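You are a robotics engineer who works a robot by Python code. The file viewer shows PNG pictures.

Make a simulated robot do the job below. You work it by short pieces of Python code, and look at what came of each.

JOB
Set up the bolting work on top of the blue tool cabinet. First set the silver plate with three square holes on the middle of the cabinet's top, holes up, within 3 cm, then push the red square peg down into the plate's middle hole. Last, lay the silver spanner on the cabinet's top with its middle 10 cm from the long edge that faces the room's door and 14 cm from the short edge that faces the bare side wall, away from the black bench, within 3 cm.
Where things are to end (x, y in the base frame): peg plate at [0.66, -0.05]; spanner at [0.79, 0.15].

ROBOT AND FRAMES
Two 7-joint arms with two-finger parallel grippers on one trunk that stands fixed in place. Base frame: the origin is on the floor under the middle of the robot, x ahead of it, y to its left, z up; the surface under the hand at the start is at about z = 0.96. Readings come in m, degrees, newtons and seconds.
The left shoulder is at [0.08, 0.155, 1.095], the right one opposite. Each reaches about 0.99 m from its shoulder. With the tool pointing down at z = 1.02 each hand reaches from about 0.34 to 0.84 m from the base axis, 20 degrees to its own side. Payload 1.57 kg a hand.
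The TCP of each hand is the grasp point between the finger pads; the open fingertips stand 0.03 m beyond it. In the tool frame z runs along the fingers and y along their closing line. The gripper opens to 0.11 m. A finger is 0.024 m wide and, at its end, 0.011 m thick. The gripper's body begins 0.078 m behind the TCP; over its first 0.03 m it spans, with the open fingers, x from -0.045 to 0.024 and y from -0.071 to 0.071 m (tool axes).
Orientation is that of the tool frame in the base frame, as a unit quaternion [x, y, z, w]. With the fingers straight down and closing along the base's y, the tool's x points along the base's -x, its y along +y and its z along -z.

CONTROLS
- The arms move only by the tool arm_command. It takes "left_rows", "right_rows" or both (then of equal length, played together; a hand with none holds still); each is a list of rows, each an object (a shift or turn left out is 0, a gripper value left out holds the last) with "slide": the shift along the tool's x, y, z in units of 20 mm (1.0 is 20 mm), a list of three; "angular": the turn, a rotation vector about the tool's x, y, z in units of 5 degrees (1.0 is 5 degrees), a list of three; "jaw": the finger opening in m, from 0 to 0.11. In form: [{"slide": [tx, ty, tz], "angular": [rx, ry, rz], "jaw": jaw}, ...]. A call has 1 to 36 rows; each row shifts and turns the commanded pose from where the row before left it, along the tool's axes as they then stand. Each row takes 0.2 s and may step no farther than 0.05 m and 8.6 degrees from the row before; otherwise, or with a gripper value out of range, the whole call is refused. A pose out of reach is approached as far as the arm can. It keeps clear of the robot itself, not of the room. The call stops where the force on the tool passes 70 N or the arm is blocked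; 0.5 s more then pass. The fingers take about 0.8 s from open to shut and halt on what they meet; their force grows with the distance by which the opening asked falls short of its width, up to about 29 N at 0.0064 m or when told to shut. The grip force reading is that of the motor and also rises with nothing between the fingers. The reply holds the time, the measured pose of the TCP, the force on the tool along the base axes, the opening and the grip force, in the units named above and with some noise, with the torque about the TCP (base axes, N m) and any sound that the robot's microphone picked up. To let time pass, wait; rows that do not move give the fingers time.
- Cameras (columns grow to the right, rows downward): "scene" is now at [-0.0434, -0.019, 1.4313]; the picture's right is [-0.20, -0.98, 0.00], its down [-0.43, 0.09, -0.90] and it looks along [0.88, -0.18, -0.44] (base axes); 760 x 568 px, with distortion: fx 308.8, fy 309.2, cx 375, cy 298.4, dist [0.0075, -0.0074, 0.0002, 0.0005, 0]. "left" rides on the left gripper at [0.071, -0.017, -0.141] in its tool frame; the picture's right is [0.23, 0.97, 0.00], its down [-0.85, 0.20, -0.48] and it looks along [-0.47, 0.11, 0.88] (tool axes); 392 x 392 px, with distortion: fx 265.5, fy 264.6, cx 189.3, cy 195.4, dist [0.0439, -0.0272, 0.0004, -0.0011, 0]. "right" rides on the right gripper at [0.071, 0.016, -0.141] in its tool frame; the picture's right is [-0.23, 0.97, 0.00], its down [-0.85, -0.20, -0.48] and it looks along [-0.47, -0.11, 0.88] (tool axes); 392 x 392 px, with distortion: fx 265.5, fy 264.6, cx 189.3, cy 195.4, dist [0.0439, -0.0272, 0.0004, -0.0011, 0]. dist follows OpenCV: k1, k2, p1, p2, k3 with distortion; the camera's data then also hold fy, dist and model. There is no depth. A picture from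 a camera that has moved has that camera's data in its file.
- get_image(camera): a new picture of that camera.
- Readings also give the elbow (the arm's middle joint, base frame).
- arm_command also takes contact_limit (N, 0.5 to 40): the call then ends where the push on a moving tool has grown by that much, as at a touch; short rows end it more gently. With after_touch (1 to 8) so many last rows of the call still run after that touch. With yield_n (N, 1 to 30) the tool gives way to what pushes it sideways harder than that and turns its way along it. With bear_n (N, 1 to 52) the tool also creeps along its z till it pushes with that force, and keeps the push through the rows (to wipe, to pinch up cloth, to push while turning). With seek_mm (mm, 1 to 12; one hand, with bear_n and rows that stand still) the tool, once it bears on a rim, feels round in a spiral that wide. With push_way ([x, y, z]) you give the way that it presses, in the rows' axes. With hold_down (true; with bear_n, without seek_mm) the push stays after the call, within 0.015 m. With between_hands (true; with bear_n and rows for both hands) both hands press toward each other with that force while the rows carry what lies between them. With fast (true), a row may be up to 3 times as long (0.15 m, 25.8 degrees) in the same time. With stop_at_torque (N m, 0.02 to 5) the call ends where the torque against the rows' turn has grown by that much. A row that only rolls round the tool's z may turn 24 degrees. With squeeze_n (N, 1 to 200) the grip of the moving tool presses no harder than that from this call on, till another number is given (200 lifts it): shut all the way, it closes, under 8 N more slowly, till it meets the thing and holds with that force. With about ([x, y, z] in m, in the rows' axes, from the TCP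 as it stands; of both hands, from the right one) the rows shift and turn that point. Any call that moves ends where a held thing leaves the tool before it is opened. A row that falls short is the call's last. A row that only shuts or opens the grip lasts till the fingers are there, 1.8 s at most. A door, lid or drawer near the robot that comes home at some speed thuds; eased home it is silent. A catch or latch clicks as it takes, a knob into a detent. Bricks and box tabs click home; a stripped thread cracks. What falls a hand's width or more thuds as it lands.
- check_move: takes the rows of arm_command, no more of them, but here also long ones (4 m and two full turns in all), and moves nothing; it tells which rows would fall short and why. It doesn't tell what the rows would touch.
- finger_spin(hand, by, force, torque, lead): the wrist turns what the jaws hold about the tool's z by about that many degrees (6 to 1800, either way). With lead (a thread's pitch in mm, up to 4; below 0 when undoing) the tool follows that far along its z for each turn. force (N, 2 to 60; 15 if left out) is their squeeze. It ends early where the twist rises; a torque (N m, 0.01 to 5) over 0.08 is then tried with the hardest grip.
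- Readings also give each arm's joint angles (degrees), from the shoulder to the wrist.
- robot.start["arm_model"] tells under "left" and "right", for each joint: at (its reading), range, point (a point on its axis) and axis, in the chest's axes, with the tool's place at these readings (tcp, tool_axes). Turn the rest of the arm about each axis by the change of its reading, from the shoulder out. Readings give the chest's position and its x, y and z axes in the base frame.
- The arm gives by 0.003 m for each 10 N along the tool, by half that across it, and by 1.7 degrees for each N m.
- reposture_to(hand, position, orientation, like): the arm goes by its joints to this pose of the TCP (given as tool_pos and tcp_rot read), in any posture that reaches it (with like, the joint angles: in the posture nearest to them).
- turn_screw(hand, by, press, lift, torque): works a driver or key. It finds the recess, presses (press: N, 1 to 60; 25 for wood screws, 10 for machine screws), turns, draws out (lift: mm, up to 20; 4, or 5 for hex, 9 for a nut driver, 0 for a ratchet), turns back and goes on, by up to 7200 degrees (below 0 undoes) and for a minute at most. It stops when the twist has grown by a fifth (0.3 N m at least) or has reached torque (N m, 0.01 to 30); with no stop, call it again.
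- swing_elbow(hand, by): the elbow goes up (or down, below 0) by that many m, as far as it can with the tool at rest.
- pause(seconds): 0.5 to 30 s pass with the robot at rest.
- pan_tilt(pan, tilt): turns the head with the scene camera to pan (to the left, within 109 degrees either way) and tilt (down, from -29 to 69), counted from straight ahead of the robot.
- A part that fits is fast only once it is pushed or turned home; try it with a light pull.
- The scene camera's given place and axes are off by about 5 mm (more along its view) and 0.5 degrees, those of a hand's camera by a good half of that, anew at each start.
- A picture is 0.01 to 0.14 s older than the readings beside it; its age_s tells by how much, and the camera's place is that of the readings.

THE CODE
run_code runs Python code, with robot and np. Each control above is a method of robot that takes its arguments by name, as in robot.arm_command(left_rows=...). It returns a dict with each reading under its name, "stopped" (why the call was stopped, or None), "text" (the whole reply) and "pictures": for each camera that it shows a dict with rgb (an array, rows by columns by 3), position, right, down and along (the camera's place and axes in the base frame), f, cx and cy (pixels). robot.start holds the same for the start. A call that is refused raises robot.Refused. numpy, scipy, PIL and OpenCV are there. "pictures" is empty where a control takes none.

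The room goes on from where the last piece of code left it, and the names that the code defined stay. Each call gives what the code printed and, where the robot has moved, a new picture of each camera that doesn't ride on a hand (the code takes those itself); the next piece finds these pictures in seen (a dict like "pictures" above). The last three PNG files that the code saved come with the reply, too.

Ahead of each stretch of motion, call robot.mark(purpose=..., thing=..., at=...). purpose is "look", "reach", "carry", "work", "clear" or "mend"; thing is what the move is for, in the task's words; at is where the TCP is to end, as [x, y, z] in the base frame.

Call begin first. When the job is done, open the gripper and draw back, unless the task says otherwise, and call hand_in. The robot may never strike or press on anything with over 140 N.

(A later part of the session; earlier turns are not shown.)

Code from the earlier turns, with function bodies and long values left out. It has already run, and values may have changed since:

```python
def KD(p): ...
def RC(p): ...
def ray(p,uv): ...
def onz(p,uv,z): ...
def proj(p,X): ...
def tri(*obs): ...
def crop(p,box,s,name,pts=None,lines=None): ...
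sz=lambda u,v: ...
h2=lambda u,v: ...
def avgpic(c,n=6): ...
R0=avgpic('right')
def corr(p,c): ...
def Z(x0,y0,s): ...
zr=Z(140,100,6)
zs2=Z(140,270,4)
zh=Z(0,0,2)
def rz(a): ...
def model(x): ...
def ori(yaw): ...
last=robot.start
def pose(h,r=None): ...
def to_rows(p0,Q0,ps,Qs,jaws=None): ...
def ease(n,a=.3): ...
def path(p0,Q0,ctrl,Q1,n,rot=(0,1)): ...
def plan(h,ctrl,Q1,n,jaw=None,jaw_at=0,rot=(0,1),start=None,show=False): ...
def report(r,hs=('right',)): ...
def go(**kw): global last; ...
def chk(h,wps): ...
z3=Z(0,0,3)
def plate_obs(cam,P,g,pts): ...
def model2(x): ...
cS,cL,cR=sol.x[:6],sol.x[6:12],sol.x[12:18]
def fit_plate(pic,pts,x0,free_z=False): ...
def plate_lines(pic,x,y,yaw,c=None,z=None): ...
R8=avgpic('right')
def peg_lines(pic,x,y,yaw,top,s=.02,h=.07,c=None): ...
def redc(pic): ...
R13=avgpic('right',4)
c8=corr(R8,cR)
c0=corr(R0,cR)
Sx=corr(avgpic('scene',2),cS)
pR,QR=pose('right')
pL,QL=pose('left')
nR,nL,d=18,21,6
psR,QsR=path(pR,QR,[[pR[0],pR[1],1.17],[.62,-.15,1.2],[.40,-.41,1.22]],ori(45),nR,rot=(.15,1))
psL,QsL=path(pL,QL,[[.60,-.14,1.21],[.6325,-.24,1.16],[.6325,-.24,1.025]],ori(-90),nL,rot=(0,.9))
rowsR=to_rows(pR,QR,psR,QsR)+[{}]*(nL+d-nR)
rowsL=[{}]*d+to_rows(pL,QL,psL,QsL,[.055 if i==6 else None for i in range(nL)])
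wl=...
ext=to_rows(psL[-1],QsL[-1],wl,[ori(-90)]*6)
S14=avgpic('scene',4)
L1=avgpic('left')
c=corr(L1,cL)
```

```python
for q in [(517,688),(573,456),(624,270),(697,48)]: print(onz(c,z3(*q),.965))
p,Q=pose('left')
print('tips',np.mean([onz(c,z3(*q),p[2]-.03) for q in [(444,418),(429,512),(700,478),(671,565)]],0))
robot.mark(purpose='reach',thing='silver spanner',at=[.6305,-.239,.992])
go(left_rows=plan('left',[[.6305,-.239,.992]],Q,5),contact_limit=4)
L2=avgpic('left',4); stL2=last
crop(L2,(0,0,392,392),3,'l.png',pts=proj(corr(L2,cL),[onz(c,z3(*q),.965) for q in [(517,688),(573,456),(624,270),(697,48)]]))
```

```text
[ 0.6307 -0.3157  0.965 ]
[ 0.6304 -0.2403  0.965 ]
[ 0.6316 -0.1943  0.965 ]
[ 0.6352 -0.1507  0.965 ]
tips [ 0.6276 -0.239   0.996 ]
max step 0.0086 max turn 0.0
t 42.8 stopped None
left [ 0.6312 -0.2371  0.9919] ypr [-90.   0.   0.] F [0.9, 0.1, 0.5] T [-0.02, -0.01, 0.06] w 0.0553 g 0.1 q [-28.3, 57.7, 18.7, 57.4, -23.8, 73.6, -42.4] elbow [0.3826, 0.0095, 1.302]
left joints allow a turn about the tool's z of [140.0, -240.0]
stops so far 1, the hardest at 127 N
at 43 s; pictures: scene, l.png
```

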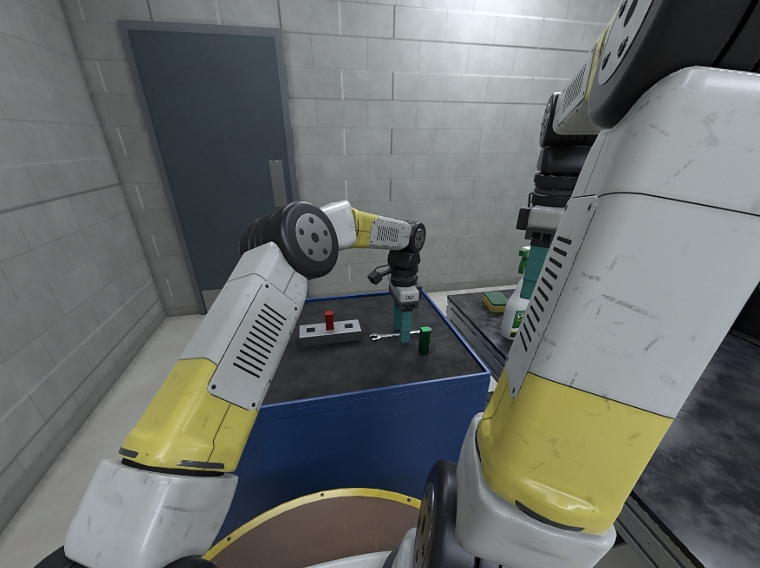

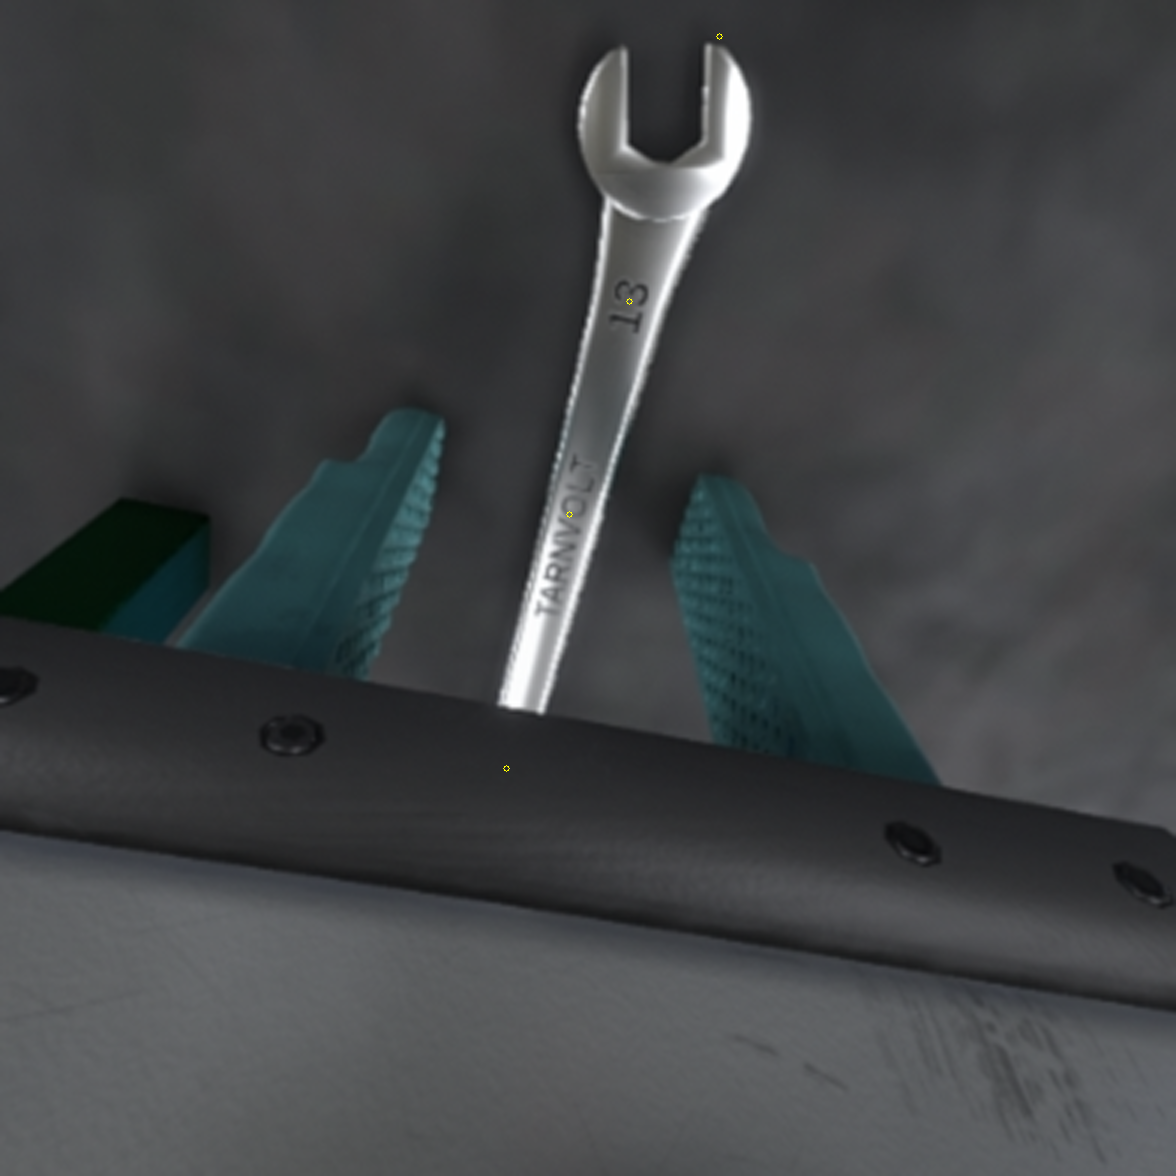

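```python
robot.mark(purpose='reach',thing='silver spanner',at=[.632,-.238,.990])
p,Q=pose('left')
ps=[p+np.array([.0004*min(i,3),0,-.001*i]) for i in range(1,8)]
go(left_rows=to_rows(p,Q,ps,[Q]*len(ps)),contact_limit=3)
go(left_rows=[{'jaw':0.0}])
L3=avgpic('left',4); stL3=last
crop(L3,(0,0,392,392),3,'l.png')
```

```text
t 44.2 stopped stopped in row 5 (left hand): the force on the tool changed by as much as was asked; the commanded pose now lies on the row's line, as far along as the tool got
left [ 0.631  -0.2366  0.9904] ypr [-90.   0.   0.] F [0.3, -0.1, 0.4] T [0.03, -0.01, 0.02] w 0.0553 g 0.1 q [-28.2, 58.0, 18.6, 57.1, -23.8, 73.6, -42.6] elbow [0.3849, 0.0066, 1.2971]
left joints allow a turn about the tool's z of [140.0, -240.0]
stops so far 1, the hardest at 127 N
stopped in row 5 (left hand) the force on the tool changed by as much as was asked; the commanded pose now lies on the row's line, as far along as the tool got
t 45.5 stopped None
left [ 0.6307 -0.237   0.9906] ypr [-90.     0.    -0.16] F [0.2, -0.2, 0.0] T [0.02, 0.02, 0.02] w 0.0125 g 28.2 q [-28.4, 58.1, 18.6, 56.8, -23.8, 74.0, -42.6] elbow [0.3833, 0.0081, 1.2967]
left_mean force [-0.03, -0.08, 0.19]
right_mean force [-0.01, 0.07, -0.06]
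left joints allow a turn about the tool's z of [140.0, -240.0]
stops so far 1, the hardest at 127 N
at 46 s; pictures: scene, l.png
```

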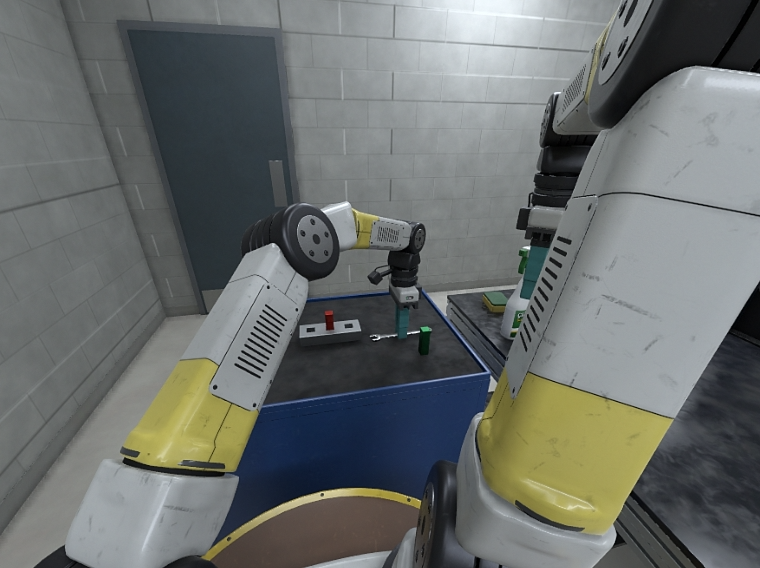

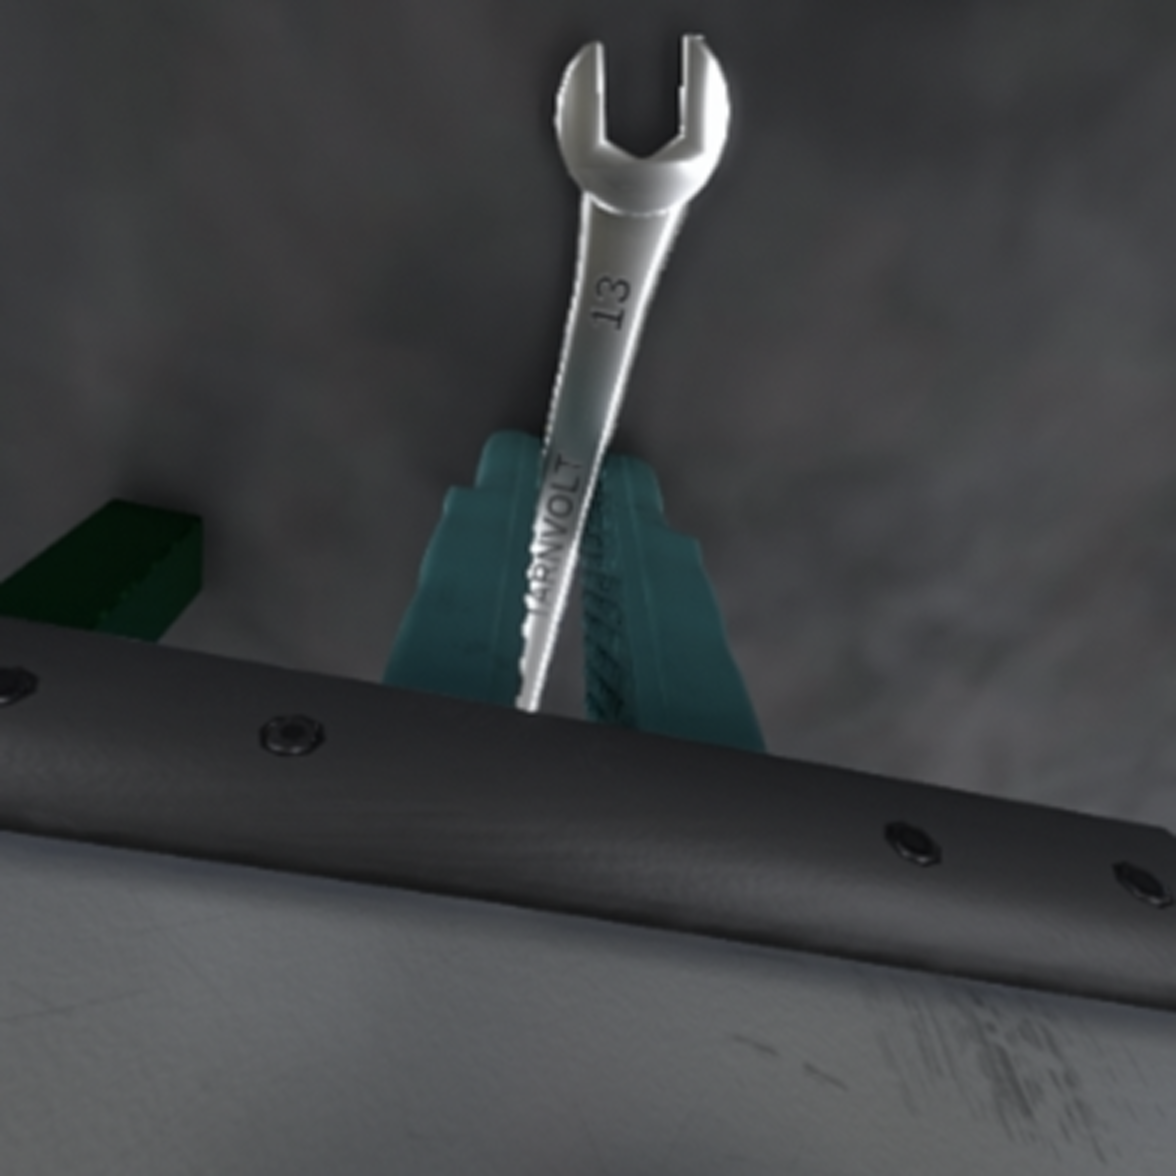

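```python
p,Q=pose('left')
ctrl=[[p[0],p[1],1.16],[.665,-.20,1.16],[.785,.145,1.11],[.788,.15,1.003]]
ps,Qs=path(p,Q,ctrl,Q,200)
def boxd(c,h,c2,h2): return np.linalg.norm(np.maximum(0,np.abs(np.array(c)-c2)-np.array(h)-h2))
print('plate',min(boxd(q+[0,-.002,-.025],[.02,.09,.005],[.661,-.05,.976],np.array([.03,.08,.015])) for q in ps))
print('peg',min(boxd(q+[0,-.002,-.025],[.02,.09,.005],[.661,-.05,1.0],np.array([.01,.01,.037])) for q in ps))
rows=plan('left',ctrl,Q,22,show=True)
print(robot.check_move(left_rows=rows)['text'])
```

```text
plate 0.01836073734729954
peg 0.05686589421725839
max step 0.0319 max turn 0.0
[[ 0.6307 -0.237   0.9957]
 [ 0.6308 -0.2368  1.0078]
 [ 0.6314 -0.2361  1.0263]
 [ 0.6331 -0.2336  1.05  ]
 [ 0.6371 -0.2267  1.0769]
 [ 0.6451 -0.2113  1.1019]
 [ 0.6566 -0.1868  1.1183]
 [ 0.669  -0.1586  1.1259]
 [ 0.6814 -0.1293  1.1281]
 [ 0.6934 -0.0999  1.1268]
 [ 0.7051 -0.0705  1.1232]
 [ 0.7166 -0.0412  1.1179]
 [ 0.7277 -0.0122  1.1109]
 [ 0.7386  0.0165  1.1025]
 [ 0.7492  0.0448  1.0924]
 [ 0.7595  0.0725  1.0805]
 [ 0.7689  0.0983  1.0667]
 [ 0.777   0.1203  1.0513]
 [ 0.783   0.1367  1.035 ]
 [ 0.7864  0.1461  1.0196]
 [ 0.7878  0.1495  1.0081]
 [ 0.788   0.15    1.003 ]]
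every row is in reach
at 46 s; pictures: scene
```

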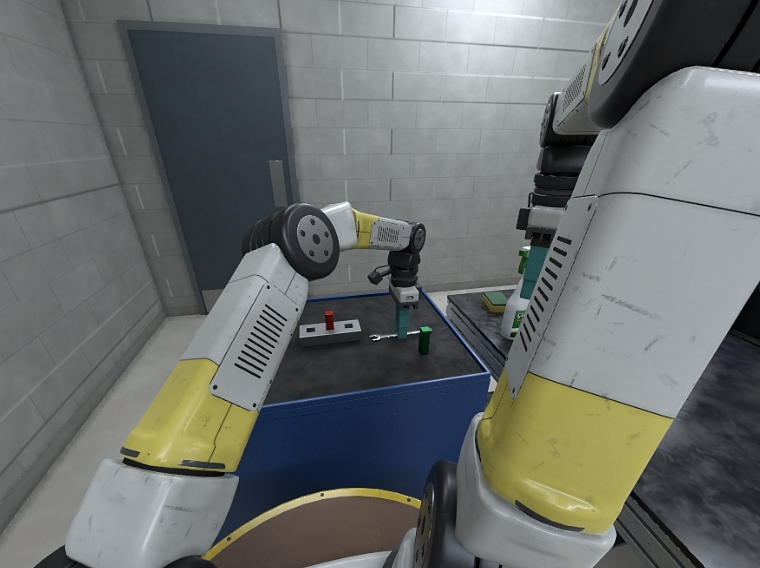

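```python
robot.mark(purpose='carry',thing='silver spanner',at=[.788,.15,.991])
ctrl[-1]=[.788,.15,1.006]
go(left_rows=plan('left',ctrl,Q,22))
assert last['stopped'] is None and last['left_gripper_width']>.009
p,Q=pose('left')
zs_=list(np.arange(p[2]-.004,.9945,-.004))+[.993,.9915,.990,.9885,.987,.9855,.984]
ps=[np.array([p[0],p[1],z]) for z in zs_]
go(left_rows=to_rows(p,Q,ps,[Q]*len(ps)),contact_limit=3)
L4=avgpic('left',4); stL4=last
crop(L4,(0,0,392,392),3,'l.png')
```

```text
max step 0.0318 max turn 0.0
t 50.9 stopped None
left [0.7886 0.1488 1.0063] ypr [-90.    -0.08  -0.08] F [-1.1, 0.7, -0.5] T [-0.01, -0.03, 0.04] w 0.0125 g 28.5 q [2.8, 59.6, 16.0, 39.7, -23.0, 83.1, -81.3] elbow [0.4389, 0.1845, 1.2594]
left joints allow a turn about the tool's z of [100.0, -270.0]
stops so far 1, the hardest at 127 N
t 52.9 stopped stopped in row 7 (left hand): the force on the tool changed by as much as was asked; the commanded pose now lies on the row's line, as far along as the tool got
left [0.7877 0.1508 0.9904] ypr [-89.84  -0.08  -0.08] F [0.6, 0.0, 0.0] T [-0.04, 0.02, -0.03] w 0.0125 g 29.7 q [3.2, 59.9, 15.8, 41.8, -23.1, 80.8, -81.0] elbow [0.4388, 0.1919, 1.256]
left joints allow a turn about the tool's z of [100.0, -270.0]
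stops so far 1, the hardest at 127 N
stopped in row 7 (left hand) the force on the tool changed by as much as was asked; the commanded pose now lies on the row's line, as far along as the tool got
at 53 s; pictures: scene, l.png
```

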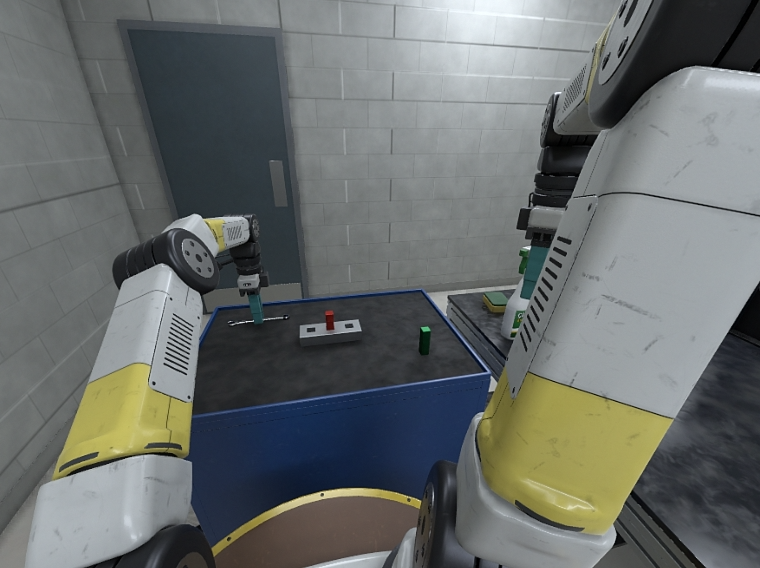

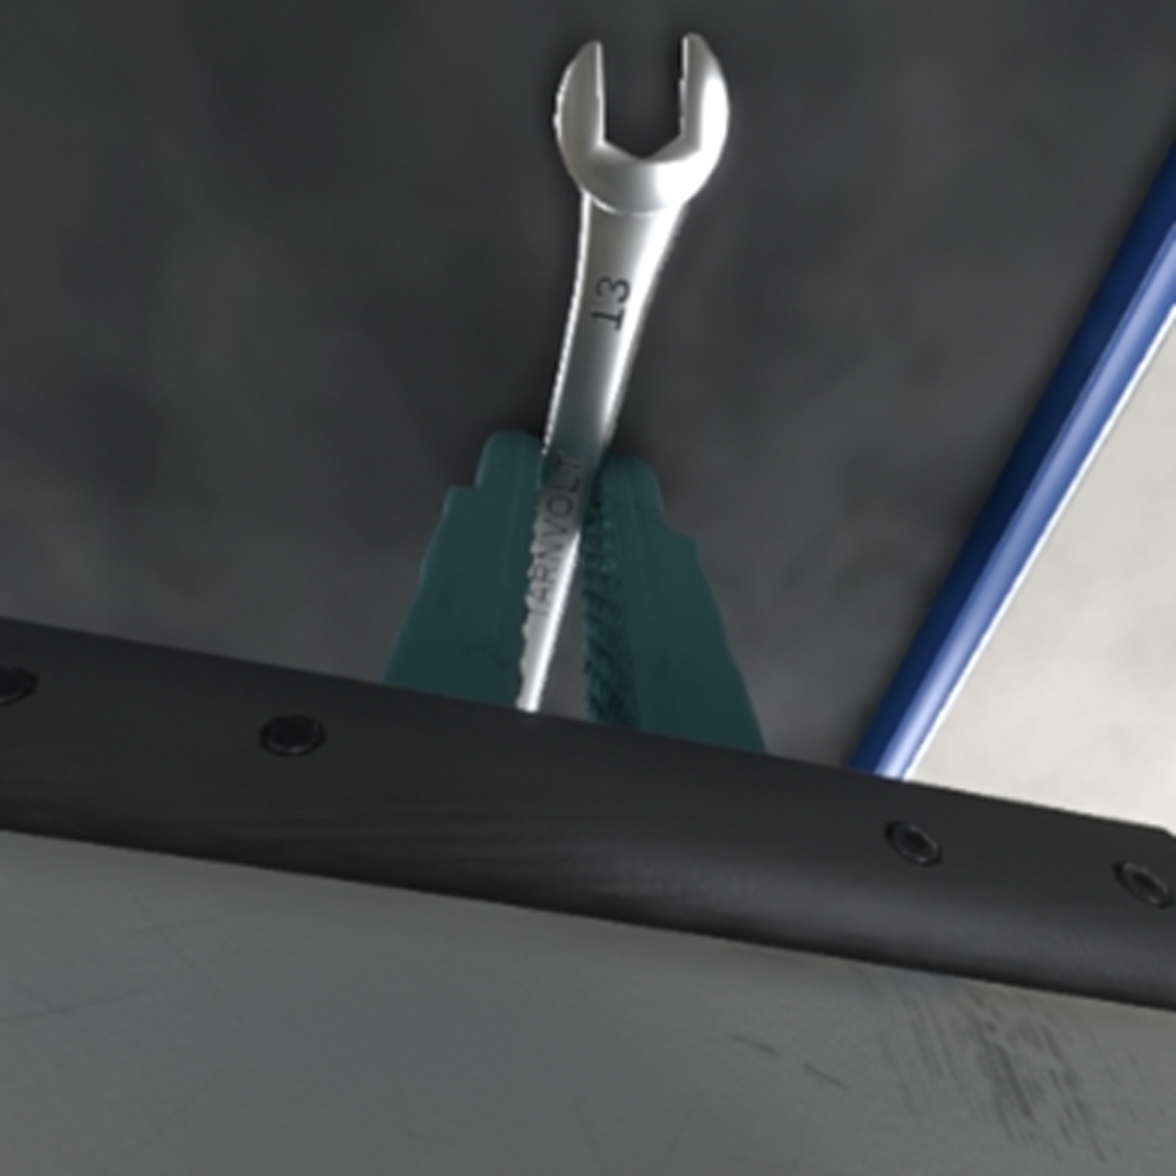

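```python
c=corr(L4,cL); print('far edge',onz(c,z3(1040,540),.973),'spanner',onz(c,z3(561,505),.965))
robot.mark(purpose='clear',thing='silver spanner',at=[.58,.27,1.20])
go(left_rows=[{'jaw':.055}])
assert last['stopped'] is None and last['left_gripper_width']>.045
p,Q=pose('left')
rows=plan('left',[[p[0],p[1],1.11],[.72,.19,1.17],[.58,.27,1.20]],Q,12)
t=robot.check_move(left_rows=rows)['text']; print(t)
if t.startswith('every'): go(left_rows=rows)
SF=avgpic('scene'); LF=avgpic('left',4); RF=avgpic('right',4)
crop(SF,(140,270,520,440),4,'s2.png'); crop(LF,(0,0,392,392),3,'l.png'); crop(RF,(0,0,392,392),3,'r.png')
```

```text
far edge [0.885  0.1672 0.973 ] spanner [0.7859 0.1491 0.965 ]
t 53.8 stopped None
left [0.7886 0.1496 0.9909] ypr [-90.    -0.08  -0.08] F [-0.4, 0.4, 0.6] T [-0.01, 0.01, 0.02] w 0.0549 g 0.0 q [3.2, 59.7, 15.8, 42.1, -23.1, 80.5, -80.9] elbow [0.4367, 0.1904, 1.2576]
left_mean force [0.28, 0.01, 0.1]
right_mean force [-0.21, 0.02, 0.14]
left joints allow a turn about the tool's z of [100.0, -270.0]
stops so far 1, the hardest at 127 N
max step 0.037 max turn 0.0
every row is in reach
t 56.7 stopped None
left [0.5781 0.2715 1.1983] ypr [-89.92   0.     0.  ] F [0.2, -0.6, -0.2] T [-0.02, -0.01, 0.0] w 0.0549 g 0.1 q [19.6, 17.1, 17.1, 80.3, -14.2, 82.8, -91.5] elbow [0.2276, 0.2518, 1.4482]
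left joints allow a turn about the tool's z of [90.0, -270.0]
stops so far 1, the hardest at 127 N
at 57 s; pictures: scene, s2.png, l.png, r.png
```

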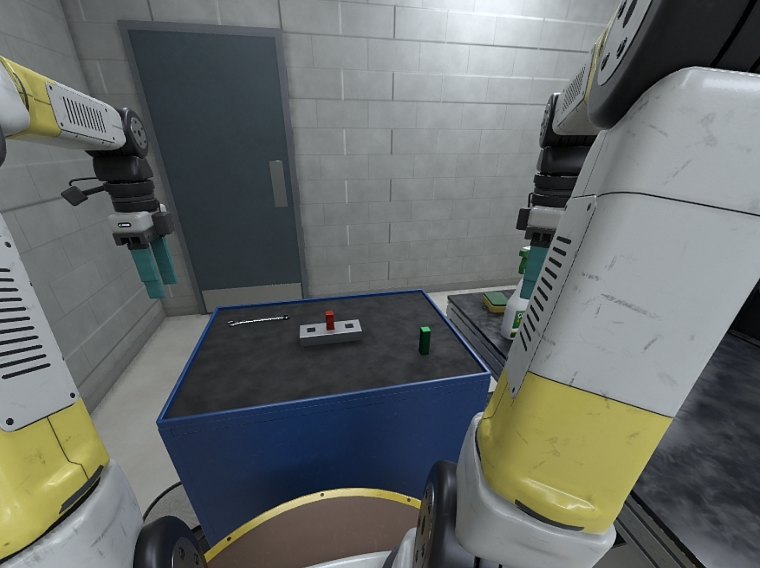

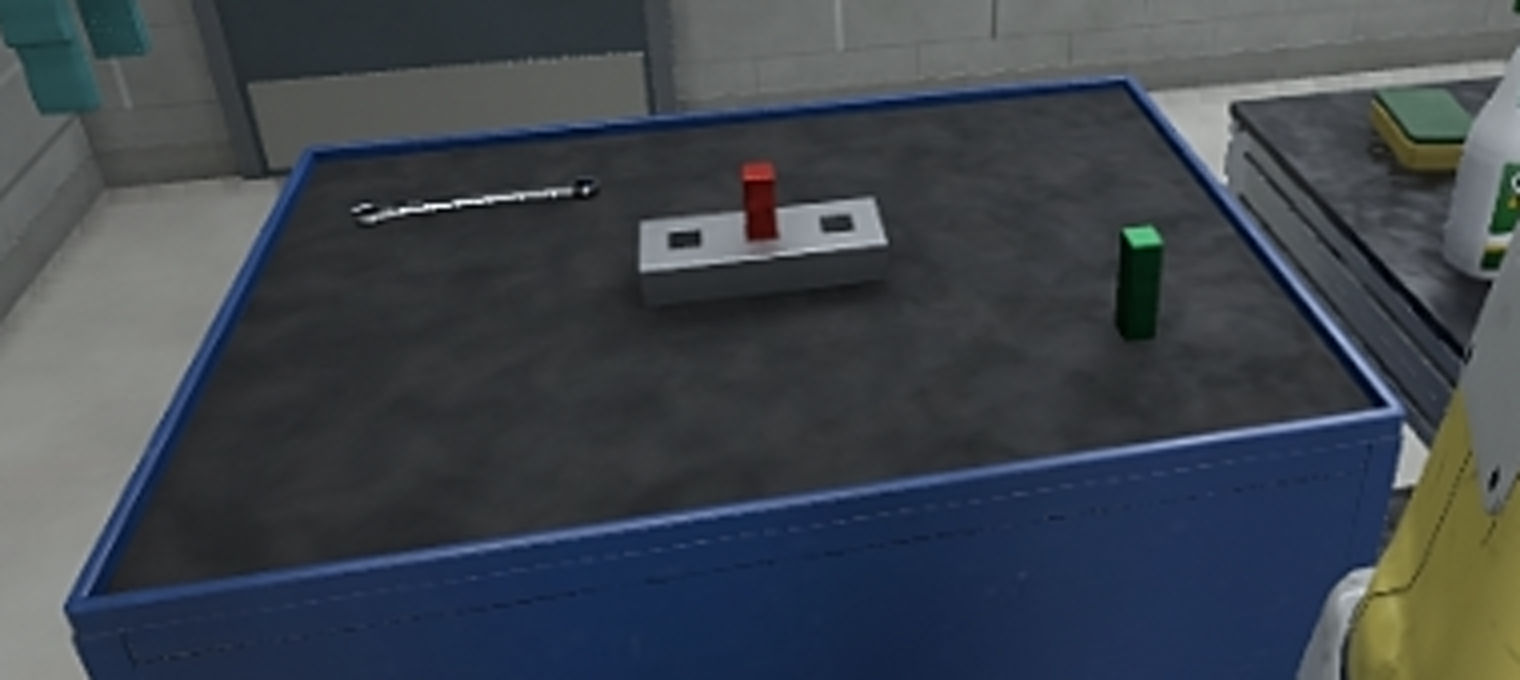

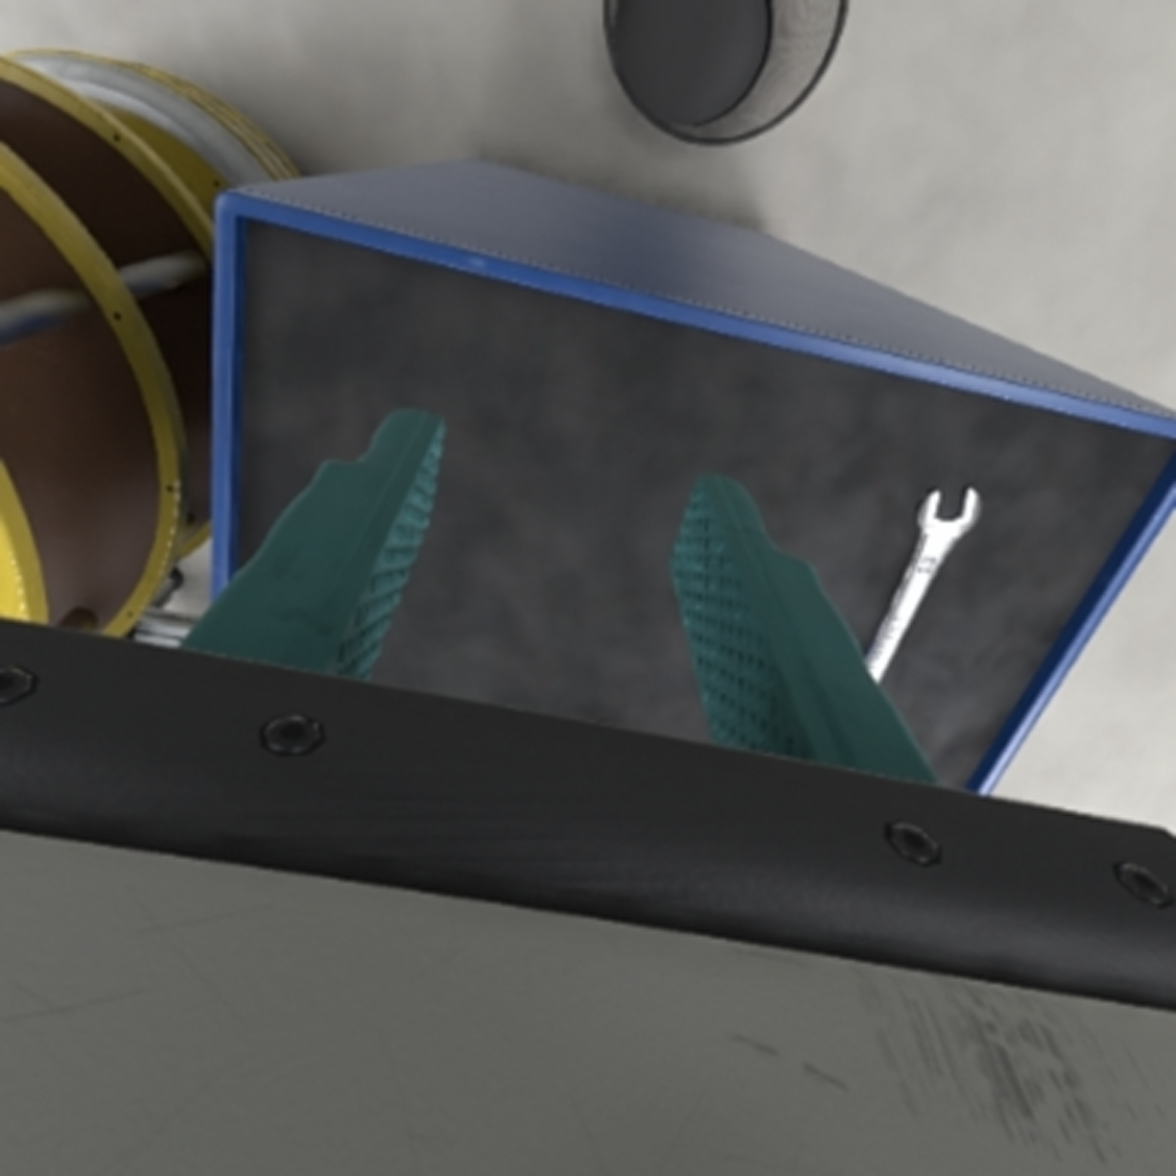

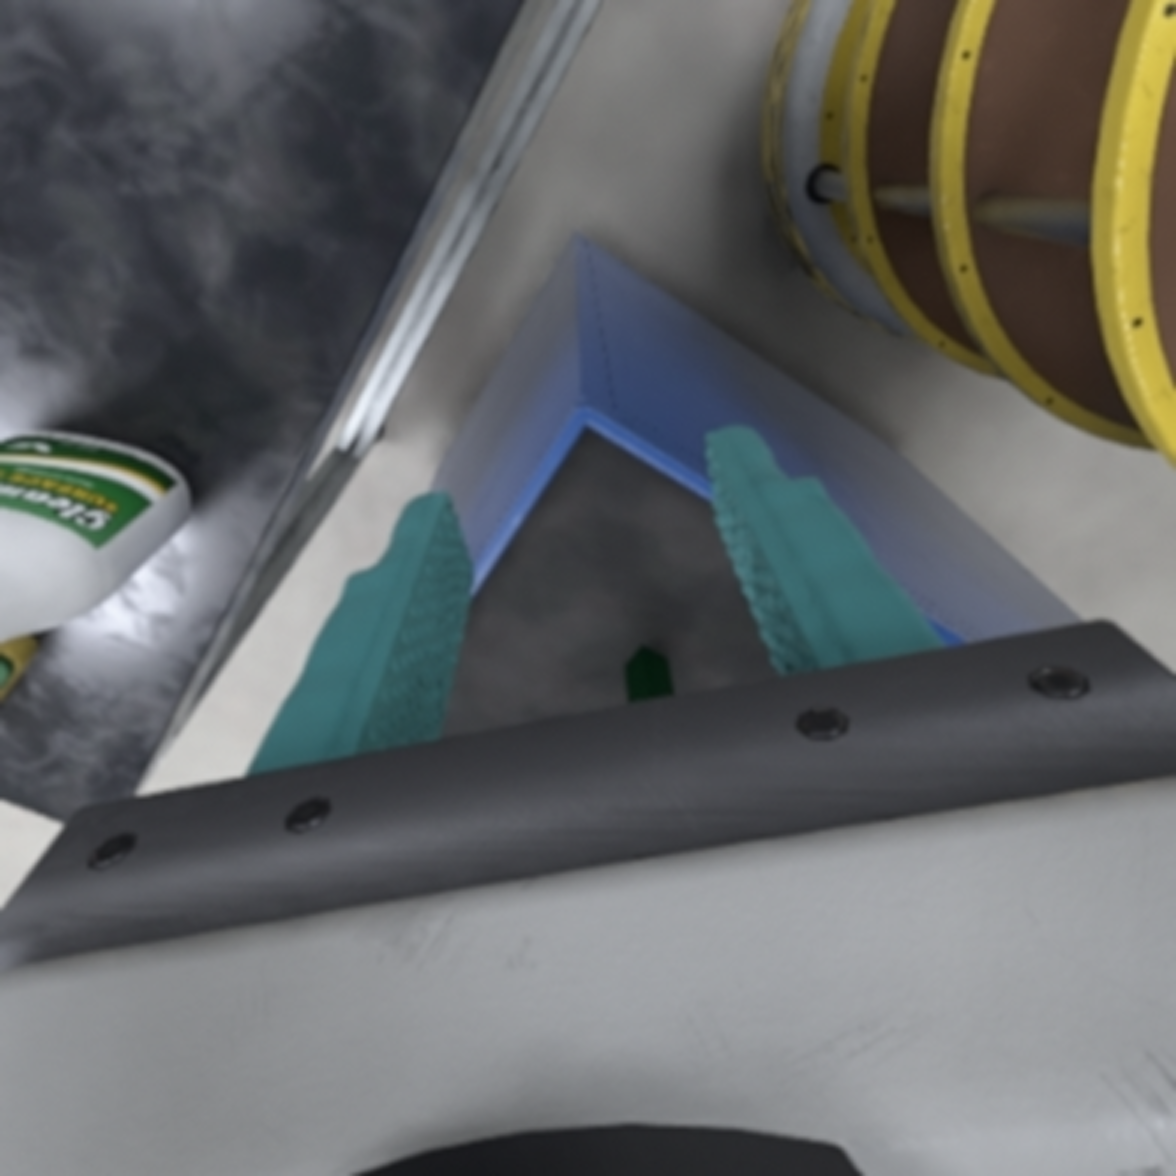

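```python
c=corr(SF,cS)
C=np.array([onz(c,zs2(*q),.971) for q in [(67,607),(308,149),(1131,76),(1404,412)]]); print(C,'middle',C.mean(0))
Pm=np.mean([onz(c,zs2(*q),.9905) for q in [(639,272),(640,221),(875,197),(888,244)]],0); print('plate',Pm)
sp=np.mean([onz(c,zs2(*q),.964) for q in [(351,214),(600,187)]],0); print('spanner',sp,'to far',C[1:3,0].mean()-sp[0],'to left',C[:2,1].mean()-sp[1])
print('peg top',onz(c,zs2(758,171),1.036),'green',onz(c,zs2(1141,236),1.031))
```

```text
[[ 0.4327  0.2855  0.971 ]
 [ 0.8833  0.2856  0.971 ]
 [ 0.8849 -0.3875  0.971 ]
 [ 0.433  -0.3875  0.971 ]] middle [ 0.6585 -0.051   0.971 ]
plate [ 0.66   -0.0501  0.9905]
spanner [0.7884 0.1493 0.964 ] to far 0.09567171562226484 to left 0.13624305171760934
peg top [ 0.662  -0.0502  1.036 ] green [ 0.546  -0.2694  1.031 ]
at 57 s; pictures: none, as the robot has not moved
```

Request:
hand_in()

```text
Handed in.
```

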